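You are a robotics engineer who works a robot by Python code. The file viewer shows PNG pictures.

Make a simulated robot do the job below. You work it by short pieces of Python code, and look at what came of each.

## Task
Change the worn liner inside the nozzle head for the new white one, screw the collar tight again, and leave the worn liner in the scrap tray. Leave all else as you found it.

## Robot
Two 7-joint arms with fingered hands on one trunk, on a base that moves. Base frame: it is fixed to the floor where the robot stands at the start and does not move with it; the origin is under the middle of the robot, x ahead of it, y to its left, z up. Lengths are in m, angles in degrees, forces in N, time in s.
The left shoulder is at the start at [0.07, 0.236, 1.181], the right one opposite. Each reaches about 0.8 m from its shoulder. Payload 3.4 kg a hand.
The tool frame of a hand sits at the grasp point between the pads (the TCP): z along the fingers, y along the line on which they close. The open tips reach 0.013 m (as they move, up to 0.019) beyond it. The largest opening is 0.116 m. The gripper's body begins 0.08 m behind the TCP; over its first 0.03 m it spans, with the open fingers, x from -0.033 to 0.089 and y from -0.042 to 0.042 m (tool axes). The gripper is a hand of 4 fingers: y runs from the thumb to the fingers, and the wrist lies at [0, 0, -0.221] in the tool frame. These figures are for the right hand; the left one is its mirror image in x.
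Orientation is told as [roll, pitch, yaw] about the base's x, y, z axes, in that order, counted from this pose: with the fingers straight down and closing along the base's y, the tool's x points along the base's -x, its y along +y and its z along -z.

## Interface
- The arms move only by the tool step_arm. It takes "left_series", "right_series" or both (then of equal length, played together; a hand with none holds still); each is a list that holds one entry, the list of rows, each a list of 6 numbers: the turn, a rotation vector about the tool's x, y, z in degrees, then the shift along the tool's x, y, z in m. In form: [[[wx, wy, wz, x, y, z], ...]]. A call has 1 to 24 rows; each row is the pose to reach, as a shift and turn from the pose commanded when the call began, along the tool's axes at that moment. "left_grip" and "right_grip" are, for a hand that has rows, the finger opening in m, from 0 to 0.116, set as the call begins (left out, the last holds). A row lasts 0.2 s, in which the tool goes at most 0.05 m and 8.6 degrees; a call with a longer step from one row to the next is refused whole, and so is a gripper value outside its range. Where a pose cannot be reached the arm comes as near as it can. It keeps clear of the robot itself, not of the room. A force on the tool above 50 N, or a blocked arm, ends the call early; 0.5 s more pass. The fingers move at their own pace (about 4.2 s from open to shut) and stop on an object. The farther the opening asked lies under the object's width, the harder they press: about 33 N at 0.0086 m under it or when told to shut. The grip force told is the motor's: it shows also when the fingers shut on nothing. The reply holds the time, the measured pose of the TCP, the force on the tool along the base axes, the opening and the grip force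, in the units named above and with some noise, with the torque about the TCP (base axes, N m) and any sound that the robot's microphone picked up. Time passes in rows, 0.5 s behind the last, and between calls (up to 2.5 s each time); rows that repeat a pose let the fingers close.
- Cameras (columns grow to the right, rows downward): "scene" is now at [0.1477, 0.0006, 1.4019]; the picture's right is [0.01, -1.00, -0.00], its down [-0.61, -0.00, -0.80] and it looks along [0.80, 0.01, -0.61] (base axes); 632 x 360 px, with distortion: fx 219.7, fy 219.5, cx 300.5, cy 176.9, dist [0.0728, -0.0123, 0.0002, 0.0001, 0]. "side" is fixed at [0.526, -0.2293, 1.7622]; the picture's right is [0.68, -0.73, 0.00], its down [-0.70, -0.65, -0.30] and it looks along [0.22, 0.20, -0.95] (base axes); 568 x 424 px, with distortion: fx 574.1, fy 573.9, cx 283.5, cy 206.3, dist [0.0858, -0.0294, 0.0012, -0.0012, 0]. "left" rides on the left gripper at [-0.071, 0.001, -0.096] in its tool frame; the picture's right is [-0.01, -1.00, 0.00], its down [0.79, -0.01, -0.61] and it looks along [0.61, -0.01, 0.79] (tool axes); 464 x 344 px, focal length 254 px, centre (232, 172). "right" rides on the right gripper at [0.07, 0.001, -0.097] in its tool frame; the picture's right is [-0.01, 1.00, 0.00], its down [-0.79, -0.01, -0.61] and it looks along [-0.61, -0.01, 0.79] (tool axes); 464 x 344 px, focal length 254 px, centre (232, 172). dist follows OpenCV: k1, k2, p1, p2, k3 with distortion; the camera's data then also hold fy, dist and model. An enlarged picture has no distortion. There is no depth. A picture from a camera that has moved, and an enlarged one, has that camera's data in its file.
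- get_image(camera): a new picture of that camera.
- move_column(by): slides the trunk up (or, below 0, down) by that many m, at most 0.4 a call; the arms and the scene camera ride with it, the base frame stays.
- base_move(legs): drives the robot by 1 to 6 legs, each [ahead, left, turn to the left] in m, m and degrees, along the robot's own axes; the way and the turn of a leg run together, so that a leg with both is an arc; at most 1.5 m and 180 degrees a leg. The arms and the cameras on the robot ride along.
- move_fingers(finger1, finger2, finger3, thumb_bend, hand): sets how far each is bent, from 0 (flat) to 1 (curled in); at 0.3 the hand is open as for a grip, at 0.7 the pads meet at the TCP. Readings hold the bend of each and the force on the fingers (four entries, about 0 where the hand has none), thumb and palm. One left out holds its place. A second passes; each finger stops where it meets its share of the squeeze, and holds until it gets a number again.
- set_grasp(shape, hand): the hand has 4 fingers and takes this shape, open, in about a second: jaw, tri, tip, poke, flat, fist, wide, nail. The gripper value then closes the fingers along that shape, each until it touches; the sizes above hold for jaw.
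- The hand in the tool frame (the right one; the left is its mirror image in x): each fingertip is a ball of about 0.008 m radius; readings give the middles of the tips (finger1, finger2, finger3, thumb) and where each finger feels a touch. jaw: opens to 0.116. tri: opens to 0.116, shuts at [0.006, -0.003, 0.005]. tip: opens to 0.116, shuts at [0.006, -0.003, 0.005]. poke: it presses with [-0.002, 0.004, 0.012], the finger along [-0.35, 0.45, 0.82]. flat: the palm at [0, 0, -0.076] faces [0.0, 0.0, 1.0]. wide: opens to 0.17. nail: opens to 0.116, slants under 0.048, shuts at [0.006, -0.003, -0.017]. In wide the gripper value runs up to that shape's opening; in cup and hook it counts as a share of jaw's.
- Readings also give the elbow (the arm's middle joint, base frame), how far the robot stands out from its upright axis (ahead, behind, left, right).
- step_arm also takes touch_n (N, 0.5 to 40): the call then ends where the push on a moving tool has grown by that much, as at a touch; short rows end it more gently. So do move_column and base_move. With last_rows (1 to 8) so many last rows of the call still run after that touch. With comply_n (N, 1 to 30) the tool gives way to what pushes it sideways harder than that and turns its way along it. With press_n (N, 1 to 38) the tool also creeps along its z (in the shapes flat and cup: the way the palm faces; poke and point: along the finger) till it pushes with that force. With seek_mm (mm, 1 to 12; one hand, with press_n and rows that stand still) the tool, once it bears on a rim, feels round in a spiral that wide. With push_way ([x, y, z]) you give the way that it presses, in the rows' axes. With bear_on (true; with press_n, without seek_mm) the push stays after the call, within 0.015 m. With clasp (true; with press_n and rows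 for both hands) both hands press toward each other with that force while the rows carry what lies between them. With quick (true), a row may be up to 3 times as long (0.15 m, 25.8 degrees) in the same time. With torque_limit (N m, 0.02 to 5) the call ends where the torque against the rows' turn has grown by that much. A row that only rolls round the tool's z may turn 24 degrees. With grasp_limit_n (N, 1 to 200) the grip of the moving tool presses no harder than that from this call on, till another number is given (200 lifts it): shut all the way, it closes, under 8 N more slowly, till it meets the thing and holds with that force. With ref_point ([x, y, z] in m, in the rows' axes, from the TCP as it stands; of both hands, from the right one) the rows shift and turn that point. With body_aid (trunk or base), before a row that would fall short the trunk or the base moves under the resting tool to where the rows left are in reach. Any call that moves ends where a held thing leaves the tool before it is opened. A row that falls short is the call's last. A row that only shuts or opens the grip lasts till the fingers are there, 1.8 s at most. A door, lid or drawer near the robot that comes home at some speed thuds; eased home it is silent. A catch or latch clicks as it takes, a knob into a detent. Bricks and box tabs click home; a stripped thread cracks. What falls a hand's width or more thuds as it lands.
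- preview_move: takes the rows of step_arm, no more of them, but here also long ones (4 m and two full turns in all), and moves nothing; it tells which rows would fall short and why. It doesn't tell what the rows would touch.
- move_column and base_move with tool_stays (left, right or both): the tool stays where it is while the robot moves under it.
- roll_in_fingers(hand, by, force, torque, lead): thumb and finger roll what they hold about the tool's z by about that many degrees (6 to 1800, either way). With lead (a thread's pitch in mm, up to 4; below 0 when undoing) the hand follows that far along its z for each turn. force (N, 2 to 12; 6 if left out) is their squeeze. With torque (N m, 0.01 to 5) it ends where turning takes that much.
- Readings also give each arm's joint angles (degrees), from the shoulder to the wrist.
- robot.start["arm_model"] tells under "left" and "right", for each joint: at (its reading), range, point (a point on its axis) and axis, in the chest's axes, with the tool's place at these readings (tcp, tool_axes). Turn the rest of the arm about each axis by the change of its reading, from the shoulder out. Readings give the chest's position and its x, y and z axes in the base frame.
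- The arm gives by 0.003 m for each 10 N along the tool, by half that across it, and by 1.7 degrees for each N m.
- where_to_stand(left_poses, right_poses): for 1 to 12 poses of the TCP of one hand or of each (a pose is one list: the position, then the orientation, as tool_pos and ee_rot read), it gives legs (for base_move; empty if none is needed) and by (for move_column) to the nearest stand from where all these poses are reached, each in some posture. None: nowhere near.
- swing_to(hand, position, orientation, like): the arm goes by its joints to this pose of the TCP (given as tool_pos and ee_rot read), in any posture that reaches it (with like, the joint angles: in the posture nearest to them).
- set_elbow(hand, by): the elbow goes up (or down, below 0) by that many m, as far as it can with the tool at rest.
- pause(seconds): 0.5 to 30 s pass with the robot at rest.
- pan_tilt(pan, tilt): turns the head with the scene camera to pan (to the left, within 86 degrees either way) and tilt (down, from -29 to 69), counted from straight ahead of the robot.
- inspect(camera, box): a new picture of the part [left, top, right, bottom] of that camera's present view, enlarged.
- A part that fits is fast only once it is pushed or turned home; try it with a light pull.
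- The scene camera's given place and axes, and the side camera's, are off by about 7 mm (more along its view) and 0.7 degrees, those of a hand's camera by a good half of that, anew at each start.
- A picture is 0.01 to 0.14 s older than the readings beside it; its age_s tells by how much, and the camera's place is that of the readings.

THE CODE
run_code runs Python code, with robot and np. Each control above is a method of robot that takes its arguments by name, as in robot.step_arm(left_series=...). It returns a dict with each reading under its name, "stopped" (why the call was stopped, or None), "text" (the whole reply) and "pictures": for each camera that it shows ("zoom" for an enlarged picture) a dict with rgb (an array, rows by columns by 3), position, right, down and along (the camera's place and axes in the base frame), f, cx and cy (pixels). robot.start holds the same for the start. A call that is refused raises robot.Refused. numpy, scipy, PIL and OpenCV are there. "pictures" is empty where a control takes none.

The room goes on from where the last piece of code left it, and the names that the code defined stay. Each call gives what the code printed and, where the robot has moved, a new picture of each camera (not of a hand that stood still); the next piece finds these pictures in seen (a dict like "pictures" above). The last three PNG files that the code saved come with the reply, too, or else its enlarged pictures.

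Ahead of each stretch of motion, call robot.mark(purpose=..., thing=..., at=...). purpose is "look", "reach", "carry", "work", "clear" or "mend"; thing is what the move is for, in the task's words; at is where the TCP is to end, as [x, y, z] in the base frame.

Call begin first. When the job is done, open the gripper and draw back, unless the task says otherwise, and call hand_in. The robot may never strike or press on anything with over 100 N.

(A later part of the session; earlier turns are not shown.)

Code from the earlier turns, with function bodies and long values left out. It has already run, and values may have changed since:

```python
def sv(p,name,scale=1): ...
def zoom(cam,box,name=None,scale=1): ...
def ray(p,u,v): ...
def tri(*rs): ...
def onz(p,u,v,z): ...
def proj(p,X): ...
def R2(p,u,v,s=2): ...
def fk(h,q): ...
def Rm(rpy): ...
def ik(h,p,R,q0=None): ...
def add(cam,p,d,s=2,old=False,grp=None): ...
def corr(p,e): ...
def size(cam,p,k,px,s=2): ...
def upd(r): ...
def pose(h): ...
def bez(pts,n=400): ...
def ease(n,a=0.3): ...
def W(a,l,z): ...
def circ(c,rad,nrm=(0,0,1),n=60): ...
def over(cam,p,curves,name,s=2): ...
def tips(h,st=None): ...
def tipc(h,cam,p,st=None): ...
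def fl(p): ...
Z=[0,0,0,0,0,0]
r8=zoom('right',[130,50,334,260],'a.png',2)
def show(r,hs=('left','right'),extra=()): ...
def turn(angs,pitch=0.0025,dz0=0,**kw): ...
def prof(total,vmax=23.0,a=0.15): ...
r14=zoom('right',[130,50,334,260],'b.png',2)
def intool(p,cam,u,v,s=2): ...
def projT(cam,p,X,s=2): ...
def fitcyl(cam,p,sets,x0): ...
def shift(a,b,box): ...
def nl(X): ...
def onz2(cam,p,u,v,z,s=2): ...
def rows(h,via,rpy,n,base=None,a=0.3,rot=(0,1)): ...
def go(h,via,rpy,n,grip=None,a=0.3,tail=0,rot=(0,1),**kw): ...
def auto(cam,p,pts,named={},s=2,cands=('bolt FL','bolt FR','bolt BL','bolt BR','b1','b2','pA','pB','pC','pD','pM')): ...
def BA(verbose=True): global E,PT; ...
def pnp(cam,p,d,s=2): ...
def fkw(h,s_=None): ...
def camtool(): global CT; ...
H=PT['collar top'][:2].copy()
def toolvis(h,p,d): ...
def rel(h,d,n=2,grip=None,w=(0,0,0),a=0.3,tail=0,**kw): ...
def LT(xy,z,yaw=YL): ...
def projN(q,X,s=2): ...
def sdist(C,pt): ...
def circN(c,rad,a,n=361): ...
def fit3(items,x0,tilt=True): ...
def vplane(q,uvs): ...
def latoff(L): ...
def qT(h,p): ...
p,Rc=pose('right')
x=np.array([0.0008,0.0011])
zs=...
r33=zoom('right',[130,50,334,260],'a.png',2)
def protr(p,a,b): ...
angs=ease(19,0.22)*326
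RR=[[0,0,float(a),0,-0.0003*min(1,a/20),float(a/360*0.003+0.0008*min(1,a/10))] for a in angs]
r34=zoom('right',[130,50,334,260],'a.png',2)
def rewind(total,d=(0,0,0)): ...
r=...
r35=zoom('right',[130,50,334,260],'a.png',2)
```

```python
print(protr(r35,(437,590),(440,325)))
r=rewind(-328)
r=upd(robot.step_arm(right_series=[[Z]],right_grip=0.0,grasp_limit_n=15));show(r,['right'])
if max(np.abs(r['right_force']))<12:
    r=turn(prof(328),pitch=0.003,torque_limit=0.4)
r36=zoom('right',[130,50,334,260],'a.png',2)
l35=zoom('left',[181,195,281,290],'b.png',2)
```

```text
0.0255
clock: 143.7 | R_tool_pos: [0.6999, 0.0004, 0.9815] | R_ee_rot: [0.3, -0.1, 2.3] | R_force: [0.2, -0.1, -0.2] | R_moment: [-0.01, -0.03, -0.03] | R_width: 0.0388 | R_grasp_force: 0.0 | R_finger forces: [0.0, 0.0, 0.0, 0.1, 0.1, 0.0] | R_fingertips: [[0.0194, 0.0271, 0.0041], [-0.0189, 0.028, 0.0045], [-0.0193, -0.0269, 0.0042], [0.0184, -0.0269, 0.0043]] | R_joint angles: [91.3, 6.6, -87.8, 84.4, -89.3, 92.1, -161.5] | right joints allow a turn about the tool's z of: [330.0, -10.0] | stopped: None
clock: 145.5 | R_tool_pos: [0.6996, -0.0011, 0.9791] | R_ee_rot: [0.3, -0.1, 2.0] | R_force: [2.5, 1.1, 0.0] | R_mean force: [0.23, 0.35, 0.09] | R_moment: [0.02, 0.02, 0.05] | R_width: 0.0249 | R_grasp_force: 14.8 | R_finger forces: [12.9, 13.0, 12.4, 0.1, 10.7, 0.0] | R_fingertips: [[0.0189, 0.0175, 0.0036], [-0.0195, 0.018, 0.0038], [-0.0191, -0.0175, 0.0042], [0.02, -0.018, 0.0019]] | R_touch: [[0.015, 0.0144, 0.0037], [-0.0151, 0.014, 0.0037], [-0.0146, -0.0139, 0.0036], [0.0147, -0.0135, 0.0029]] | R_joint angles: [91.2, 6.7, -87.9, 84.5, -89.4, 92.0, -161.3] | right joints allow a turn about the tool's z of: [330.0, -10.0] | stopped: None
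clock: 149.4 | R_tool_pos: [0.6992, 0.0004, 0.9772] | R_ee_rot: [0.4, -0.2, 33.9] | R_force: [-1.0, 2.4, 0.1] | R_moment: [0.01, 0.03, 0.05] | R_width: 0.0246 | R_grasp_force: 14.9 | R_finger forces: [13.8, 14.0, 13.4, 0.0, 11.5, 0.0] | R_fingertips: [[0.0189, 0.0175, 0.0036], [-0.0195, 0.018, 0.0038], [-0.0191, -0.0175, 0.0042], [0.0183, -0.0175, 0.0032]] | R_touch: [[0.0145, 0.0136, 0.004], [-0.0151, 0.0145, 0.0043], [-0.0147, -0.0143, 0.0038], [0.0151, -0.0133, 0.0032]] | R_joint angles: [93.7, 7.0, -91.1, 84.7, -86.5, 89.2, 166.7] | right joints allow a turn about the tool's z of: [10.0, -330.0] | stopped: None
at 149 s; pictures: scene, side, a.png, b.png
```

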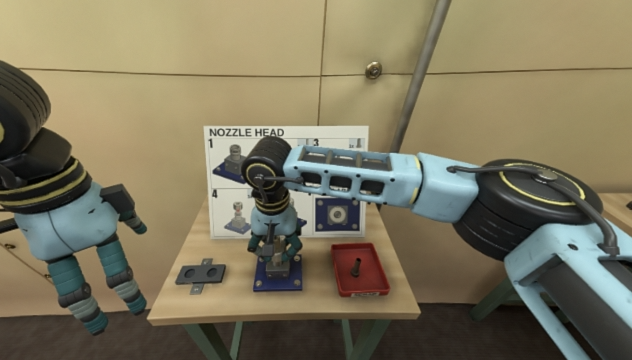

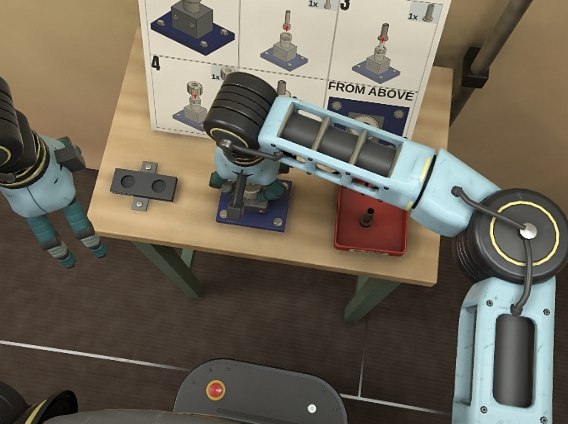

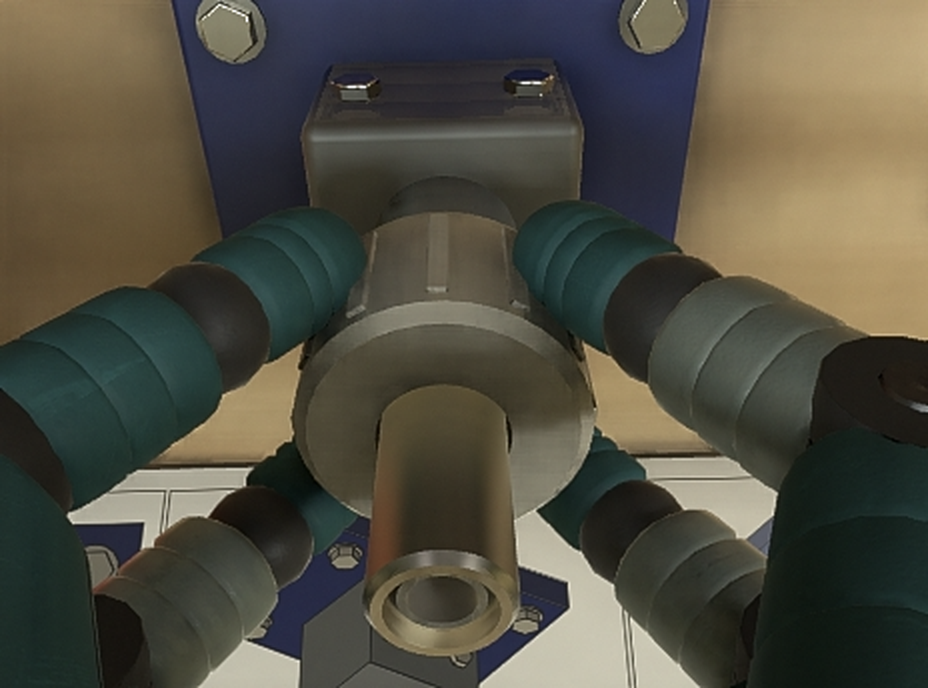

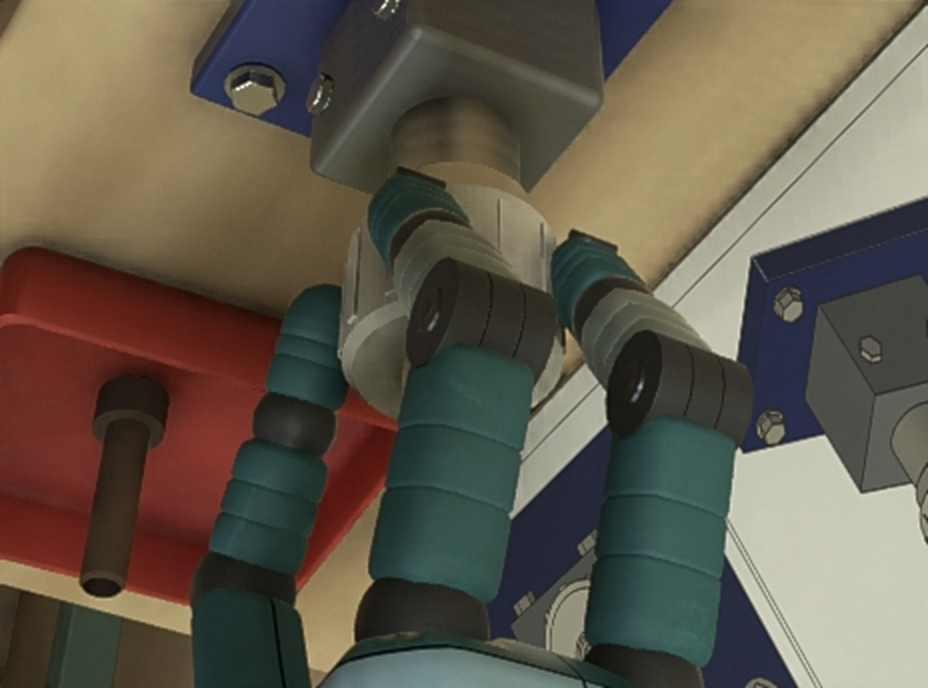

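```python
print(protr(r36,(441,610),(443,324)))
r=rewind(-200)
r=upd(robot.step_arm(right_series=[[Z]],right_grip=0.0,grasp_limit_n=15));show(r,['right'])
r37=zoom('right',[130,50,334,260],'c.png',2)
angs=np.cumsum([6,14,18,16,12,8,6]+[5]*17);print(angs)
if max(np.abs(r['right_force']))<12:
    r=turn(angs,pitch=0.003,torque_limit=0.45)
r38=zoom('right',[130,50,334,260],'a.png',2)
l36=zoom('left',[181,195,281,290],'b.png',2)
```

```text
0.0285
clock: 153.4 | R_tool_pos: [0.6993, 0.0001, 0.9776] | R_ee_rot: [0.0, 0.1, -126.0] | R_force: [0.2, -0.5, -0.1] | R_moment: [0.03, 0.01, 0.02] | R_width: 0.0385 | R_grasp_force: 0.1 | R_finger forces: [0.0, 0.0, 0.0, 0.0, 0.0, 0.0] | R_fingertips: [[0.0186, 0.0272, 0.0037], [-0.0194, 0.0273, 0.0048], [-0.019, -0.0268, 0.0038], [0.0186, -0.0278, 0.0048]] | R_joint angles: [91.8, 6.4, -88.9, 84.0, -88.5, 91.3, -33.4] | right joints allow a turn about the tool's z of: [210.0, -130.0] | stopped: None
clock: 155.0 | R_tool_pos: [0.6996, -0.0006, 0.9772] | R_ee_rot: [0.0, 0.1, -126.0] | R_force: [-0.3, -0.6, 0.1] | R_mean force: [-0.05, -0.1, 0.34] | R_moment: [-0.07, -0.05, 0.04] | R_width: 0.0232 | R_grasp_force: 12.4 | R_finger forces: [9.0, 11.3, 7.5, 0.1, 11.4, 0.1] | R_fingertips: [[0.0188, 0.0201, 0.0038], [-0.0188, 0.0181, 0.0043], [-0.0189, -0.0172, 0.0037], [0.0187, -0.0177, 0.004]] | R_touch: [[0.0137, 0.0166, 0.0038], [-0.0148, 0.014, 0.0043], [-0.0129, -0.0132, 0.0036], [0.0158, -0.0136, 0.0034]] | R_joint angles: [91.8, 6.4, -89.0, 84.1, -88.6, 91.3, -33.4] | right joints allow a turn about the tool's z of: [210.0, -130.0] | stopped: None
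[  6  20  38  54  66  74  80  85  90  95 100 105 110 115 120 125 130 135
 140 145 150 155 160 165]
clock: 159.2 | R_tool_pos: [0.7004, 0.0001, 0.9754] | R_ee_rot: [-0.1, -0.1, 105.9] | R_force: [-0.2, -0.3, 0.8] | R_moment: [0.01, 0.0, 0.32] | R_width: 0.0233 | R_grasp_force: 15.1 | R_finger forces: [17.6, 14.2, 16.9, 0.0, 14.7, 0.0] | R_fingertips: [[0.0183, 0.0188, 0.0041], [-0.0188, 0.0181, 0.0043], [-0.0189, -0.0172, 0.0037], [0.0187, -0.0177, 0.004]] | R_touch: [[0.0151, 0.0159, 0.0044], [-0.0165, 0.0143, 0.0037], [-0.015, -0.014, 0.004], [0.0159, -0.0138, 0.0035]] | R_joint angles: [92.4, 6.4, -89.9, 83.9, -87.9, 90.4, 94.6] | right joints allow a turn about the tool's z of: [80.0, -260.0] | stopped in row 18 (right hand): the torque grew by the amount asked; the commanded pose is now the measured one | stopped: stopped in row 18 (right hand): the torque grew by the amount asked; the commanded pose is now the measured one
at 159 s; pictures: scene, right, side, c.png, a.png, b.png
```

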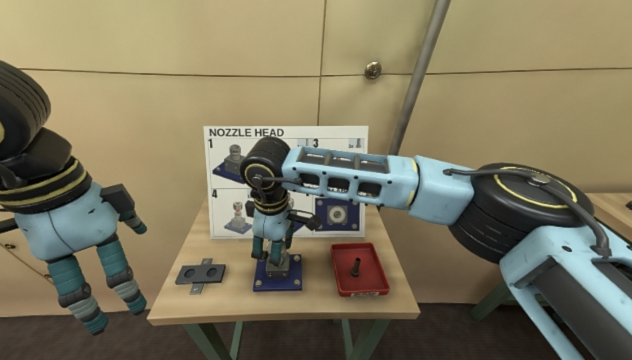

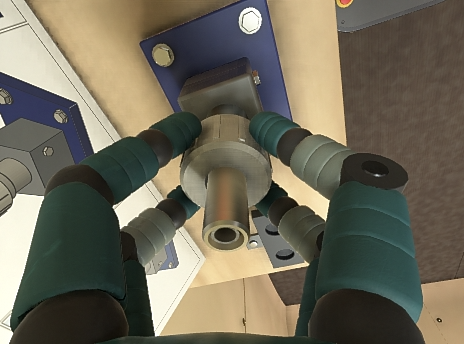

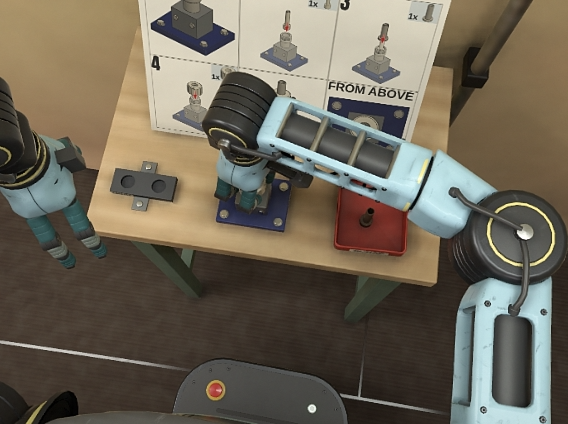

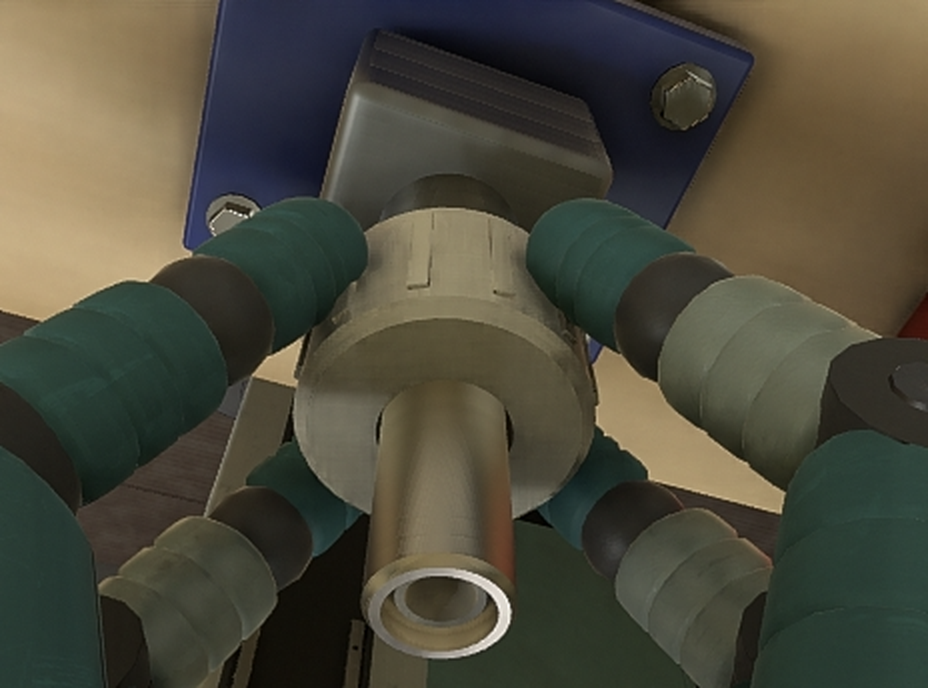

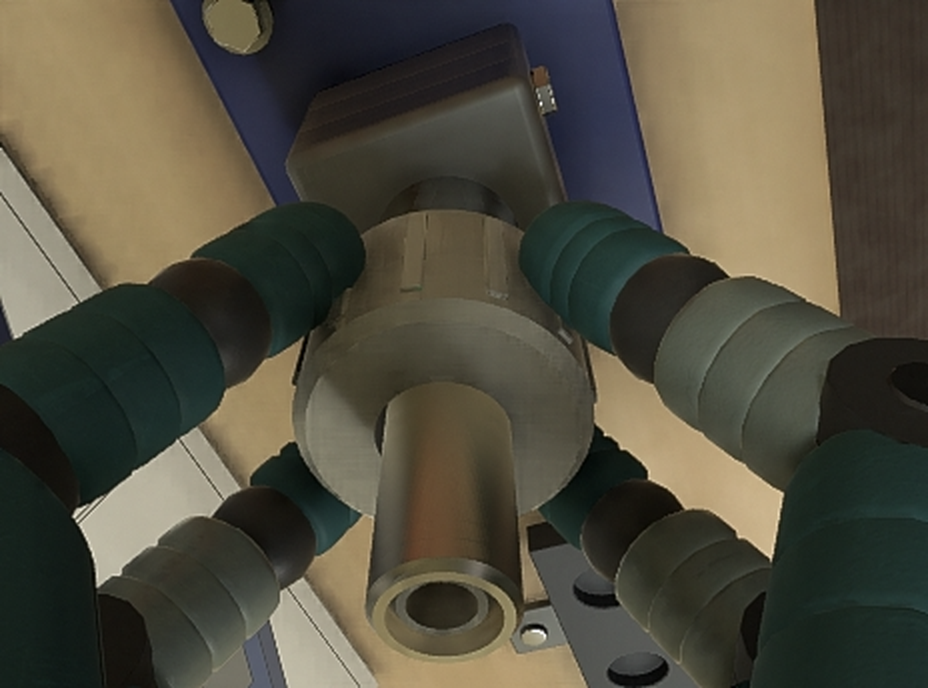

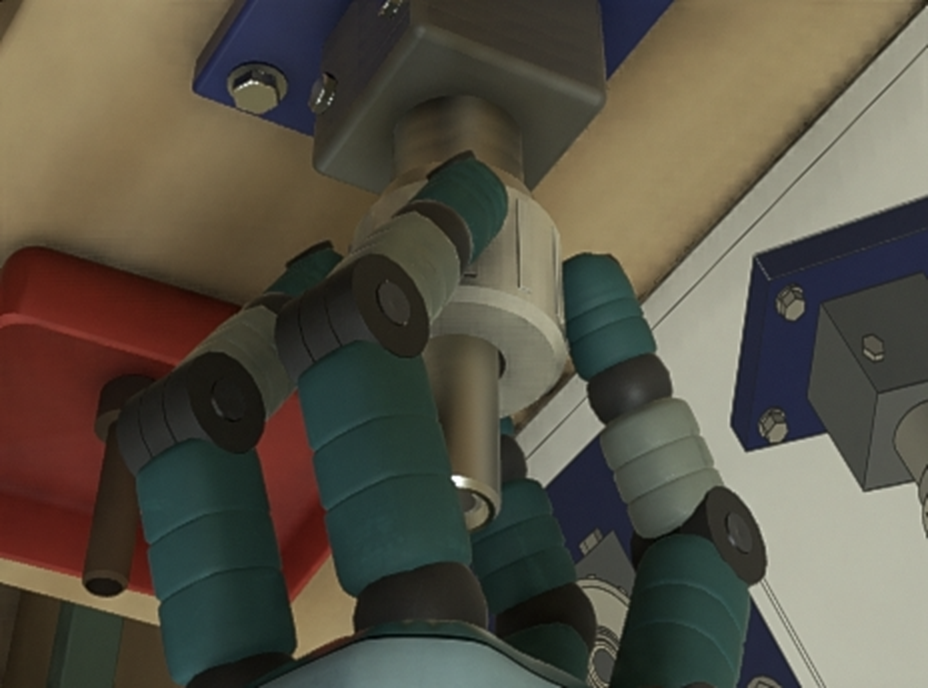

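```python
print(protr(r38,(443,616),(443,322)))
r=turn(np.arange(1,13)*1.5,pitch=0.003,torque_limit=0.4);print([l for l in r['text'].split('\n') if 'sound' in l or 'heard' in l])
r39=zoom('right',[130,50,334,260],'a.png',2)
```

```text
0.0297
clock: 163.0 | R_tool_pos: [0.6986, 0.0022, 0.9757] | R_ee_rot: [0.0, -0.2, 93.4] | R_force: [0.1, 5.1, 0.5] | R_moment: [-0.04, -0.03, 0.48] | R_width: 0.0236 | R_grasp_force: 15.1 | R_finger forces: [22.8, 12.7, 24.2, 0.1, 18.4, 0.0] | R_fingertips: [[0.0191, 0.0201, 0.0043], [-0.0186, 0.0147, 0.003], [-0.0191, -0.0134, 0.0039], [0.0188, -0.0196, 0.0041]] | R_touch: [[0.0164, 0.0163, 0.0036], [-0.0139, 0.0121, 0.003], [-0.0149, -0.0131, 0.0045], [0.0153, -0.016, 0.0039]] | R_joint angles: [92.5, 6.3, -90.0, 83.8, -87.8, 90.2, 107.2] | right joints allow a turn about the tool's z of: [60.0, -280.0] | stopped in row 11 (right hand): the torque grew by the amount asked; the commanded pose is now the measured one | stopped: stopped in row 11 (right hand): the torque grew by the amount asked; the commanded pose is now the measured one
[]
at 163 s; pictures: scene, right, side, a.png
```

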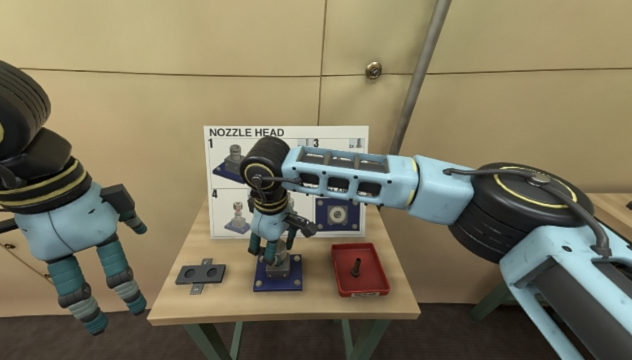

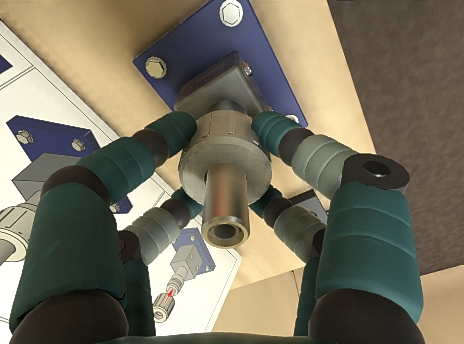

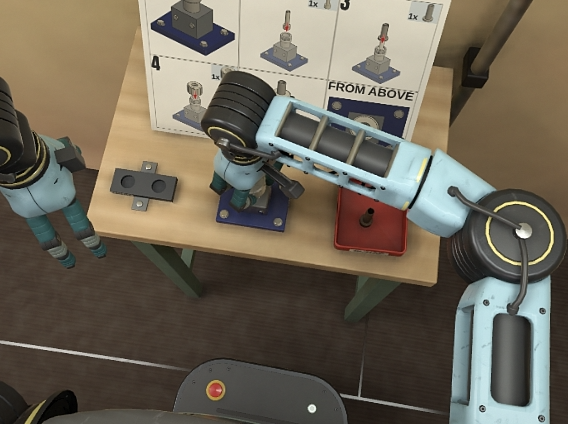

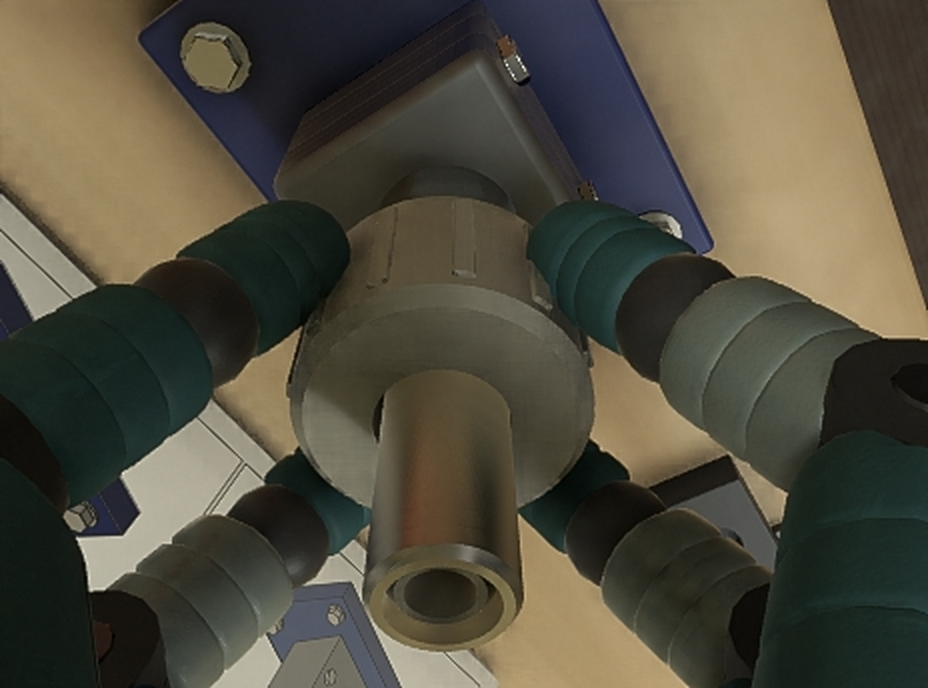

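```python
fin=W(-0.05,-0.22,1.13)
robot.mark(purpose='clear',thing='collar',at=fl(fin))
RR=[Z]+rows('right',[[H[0],H[1],1.03],[H[0],H[1],1.11],fin],[0,0,45],13,rot=(0.3,1))
r=upd(robot.step_arm(right_series=[RR],right_grip=0.116,grasp_limit_n=200));show(r)
sF=zoom('scene',[222,230,332,296],'a.png',2)
dF=zoom('side',[208,160,304,236],'b.png',2)
dG=zoom('side',[70,40,470,300],'c.png',2)
```

```text
clock: 168.1 | L_tool_pos: [0.5045, 0.1035, 1.0991] | L_ee_rot: [0.2, 0.3, 152.2] | L_force: [-0.2, 0.4, -0.4] | L_moment: [0.01, 0.02, -0.02] | L_width: 0.1155 | L_grasp_force: 0.0 | L_finger forces: [0.0, 0.1, 0.0, 0.0, 0.0, 0.0] | L_fingertips: [[-0.0191, 0.0662, 0.0061], [0.0194, 0.0655, 0.0035], [0.0195, -0.066, 0.0045], [-0.0192, -0.0656, 0.0054]] | L_joint angles: [119.8, 72.4, -91.8, 130.4, -65.5, 103.7, 90.1] | R_tool_pos: [0.7781, -0.2109, 1.1295] | R_ee_rot: [0.4, 0.0, 43.8] | R_force: [0.5, -0.4, 0.5] | R_moment: [0.0, 0.02, 0.02] | R_width: 0.1159 | R_grasp_force: 0.1 | R_finger forces: [0.0, 0.0, 0.0, 0.0, 0.0, 0.1] | R_fingertips: [[0.019, 0.0662, 0.0041], [-0.0191, 0.0663, 0.0049], [-0.0185, -0.0662, 0.0053], [0.0188, -0.0668, 0.0053]] | R_joint angles: [114.6, 49.8, -86.0, 112.9, -65.9, 103.8, 145.8] | right joints allow a turn about the tool's z of: [30.0, -320.0] | stopped: None
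at 168 s; pictures: scene, right, side, a.png, b.png, c.png
```

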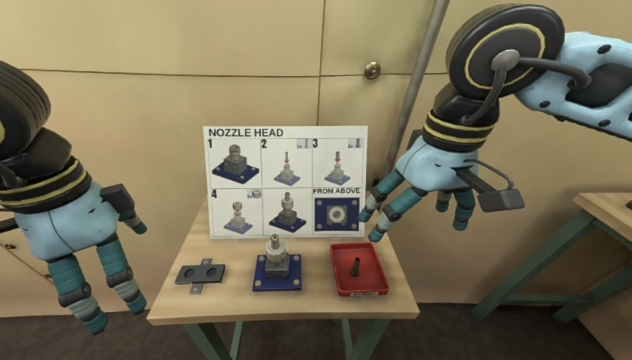

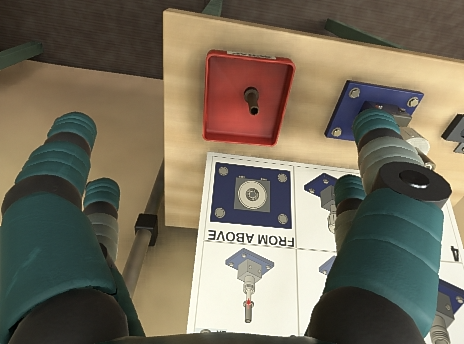

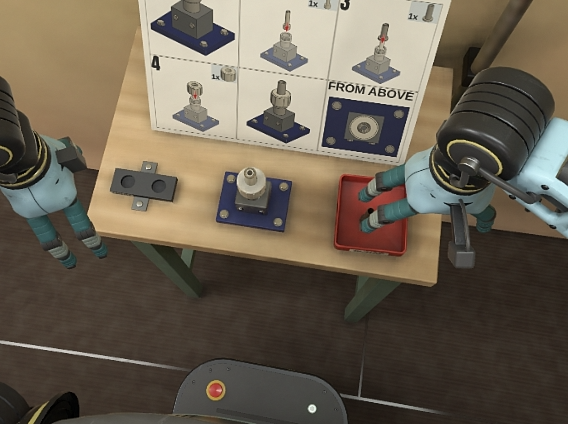

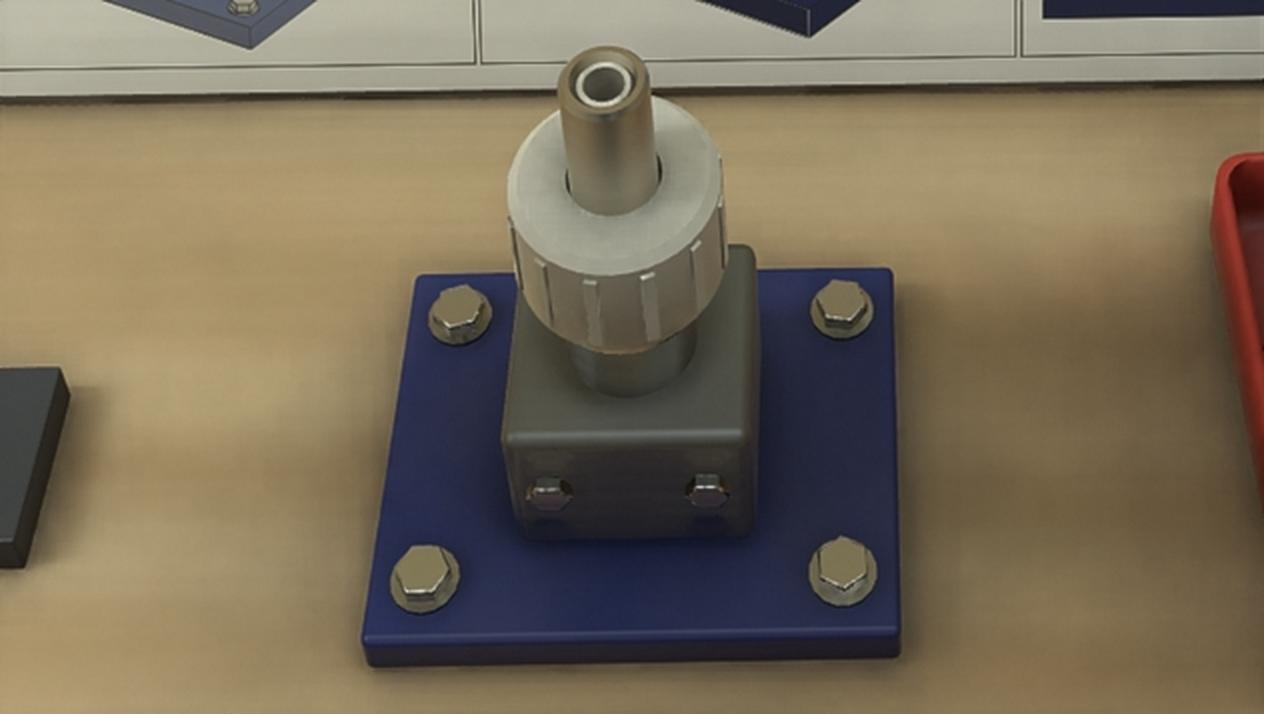

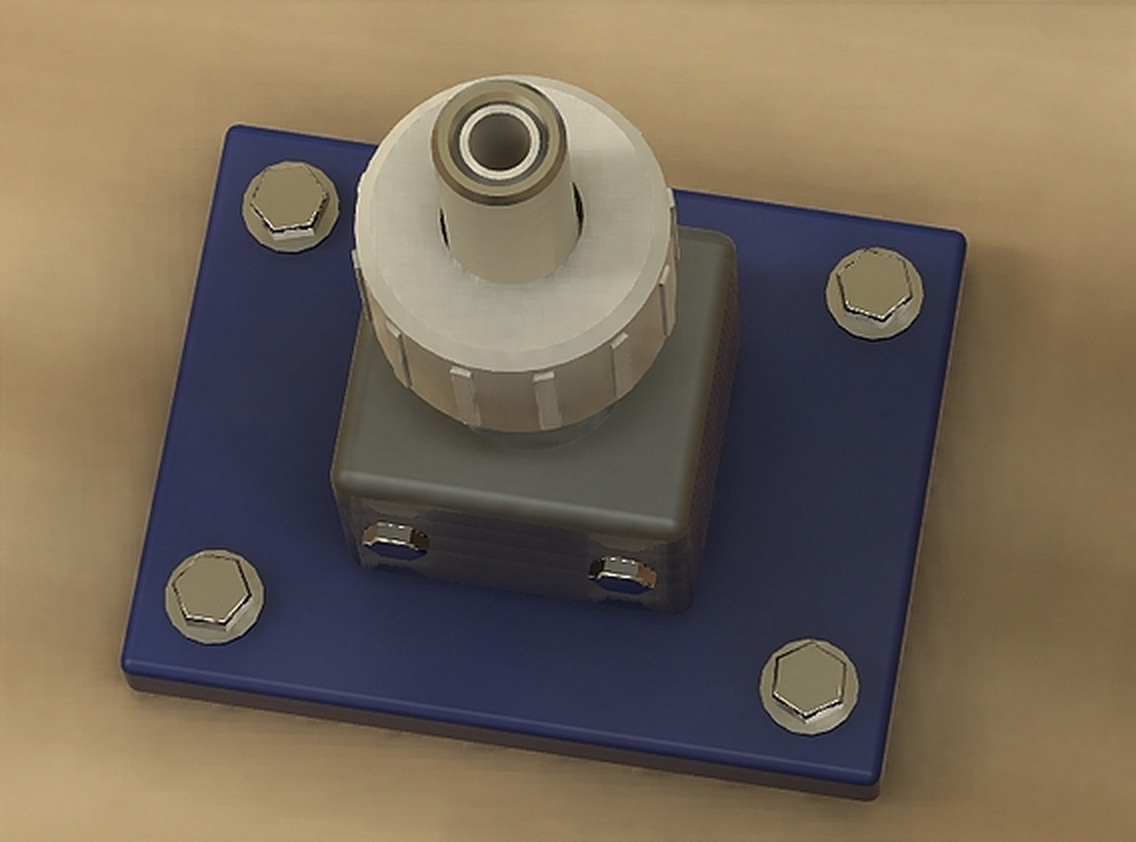

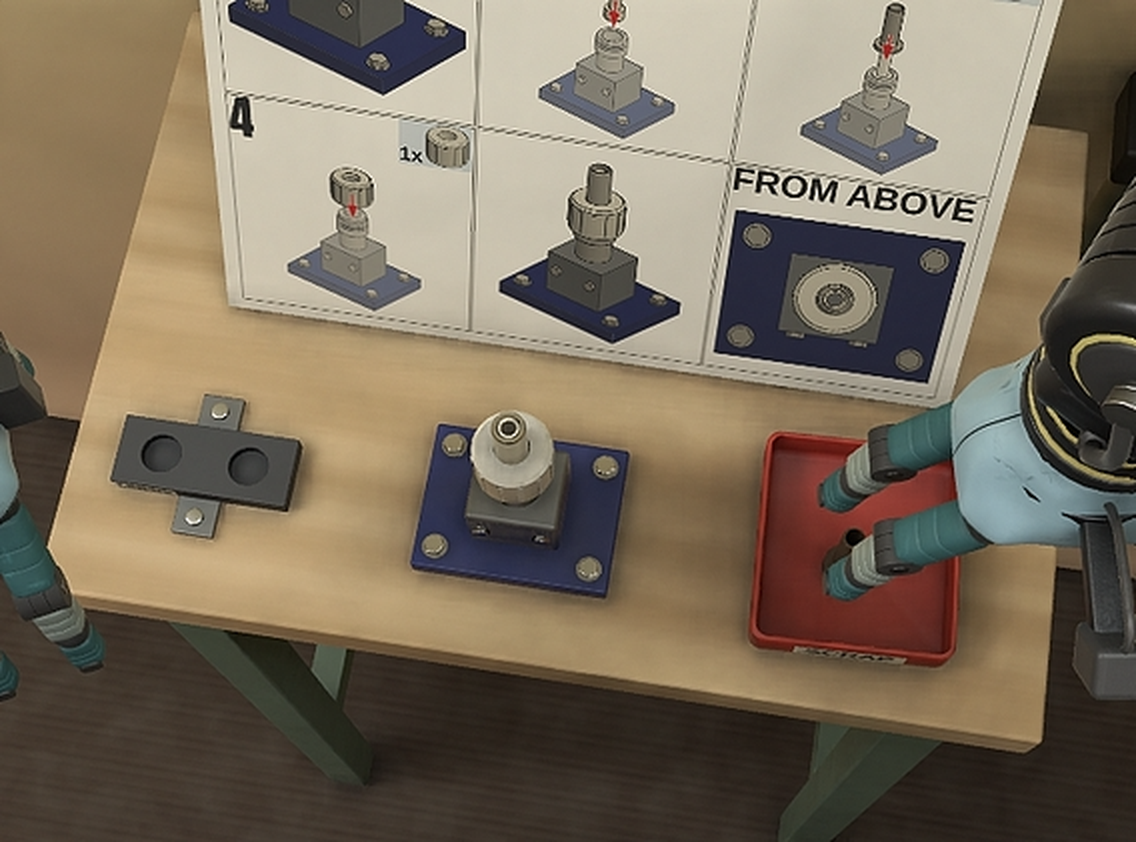

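Request:
hand_in()

```text
Handed in.
```

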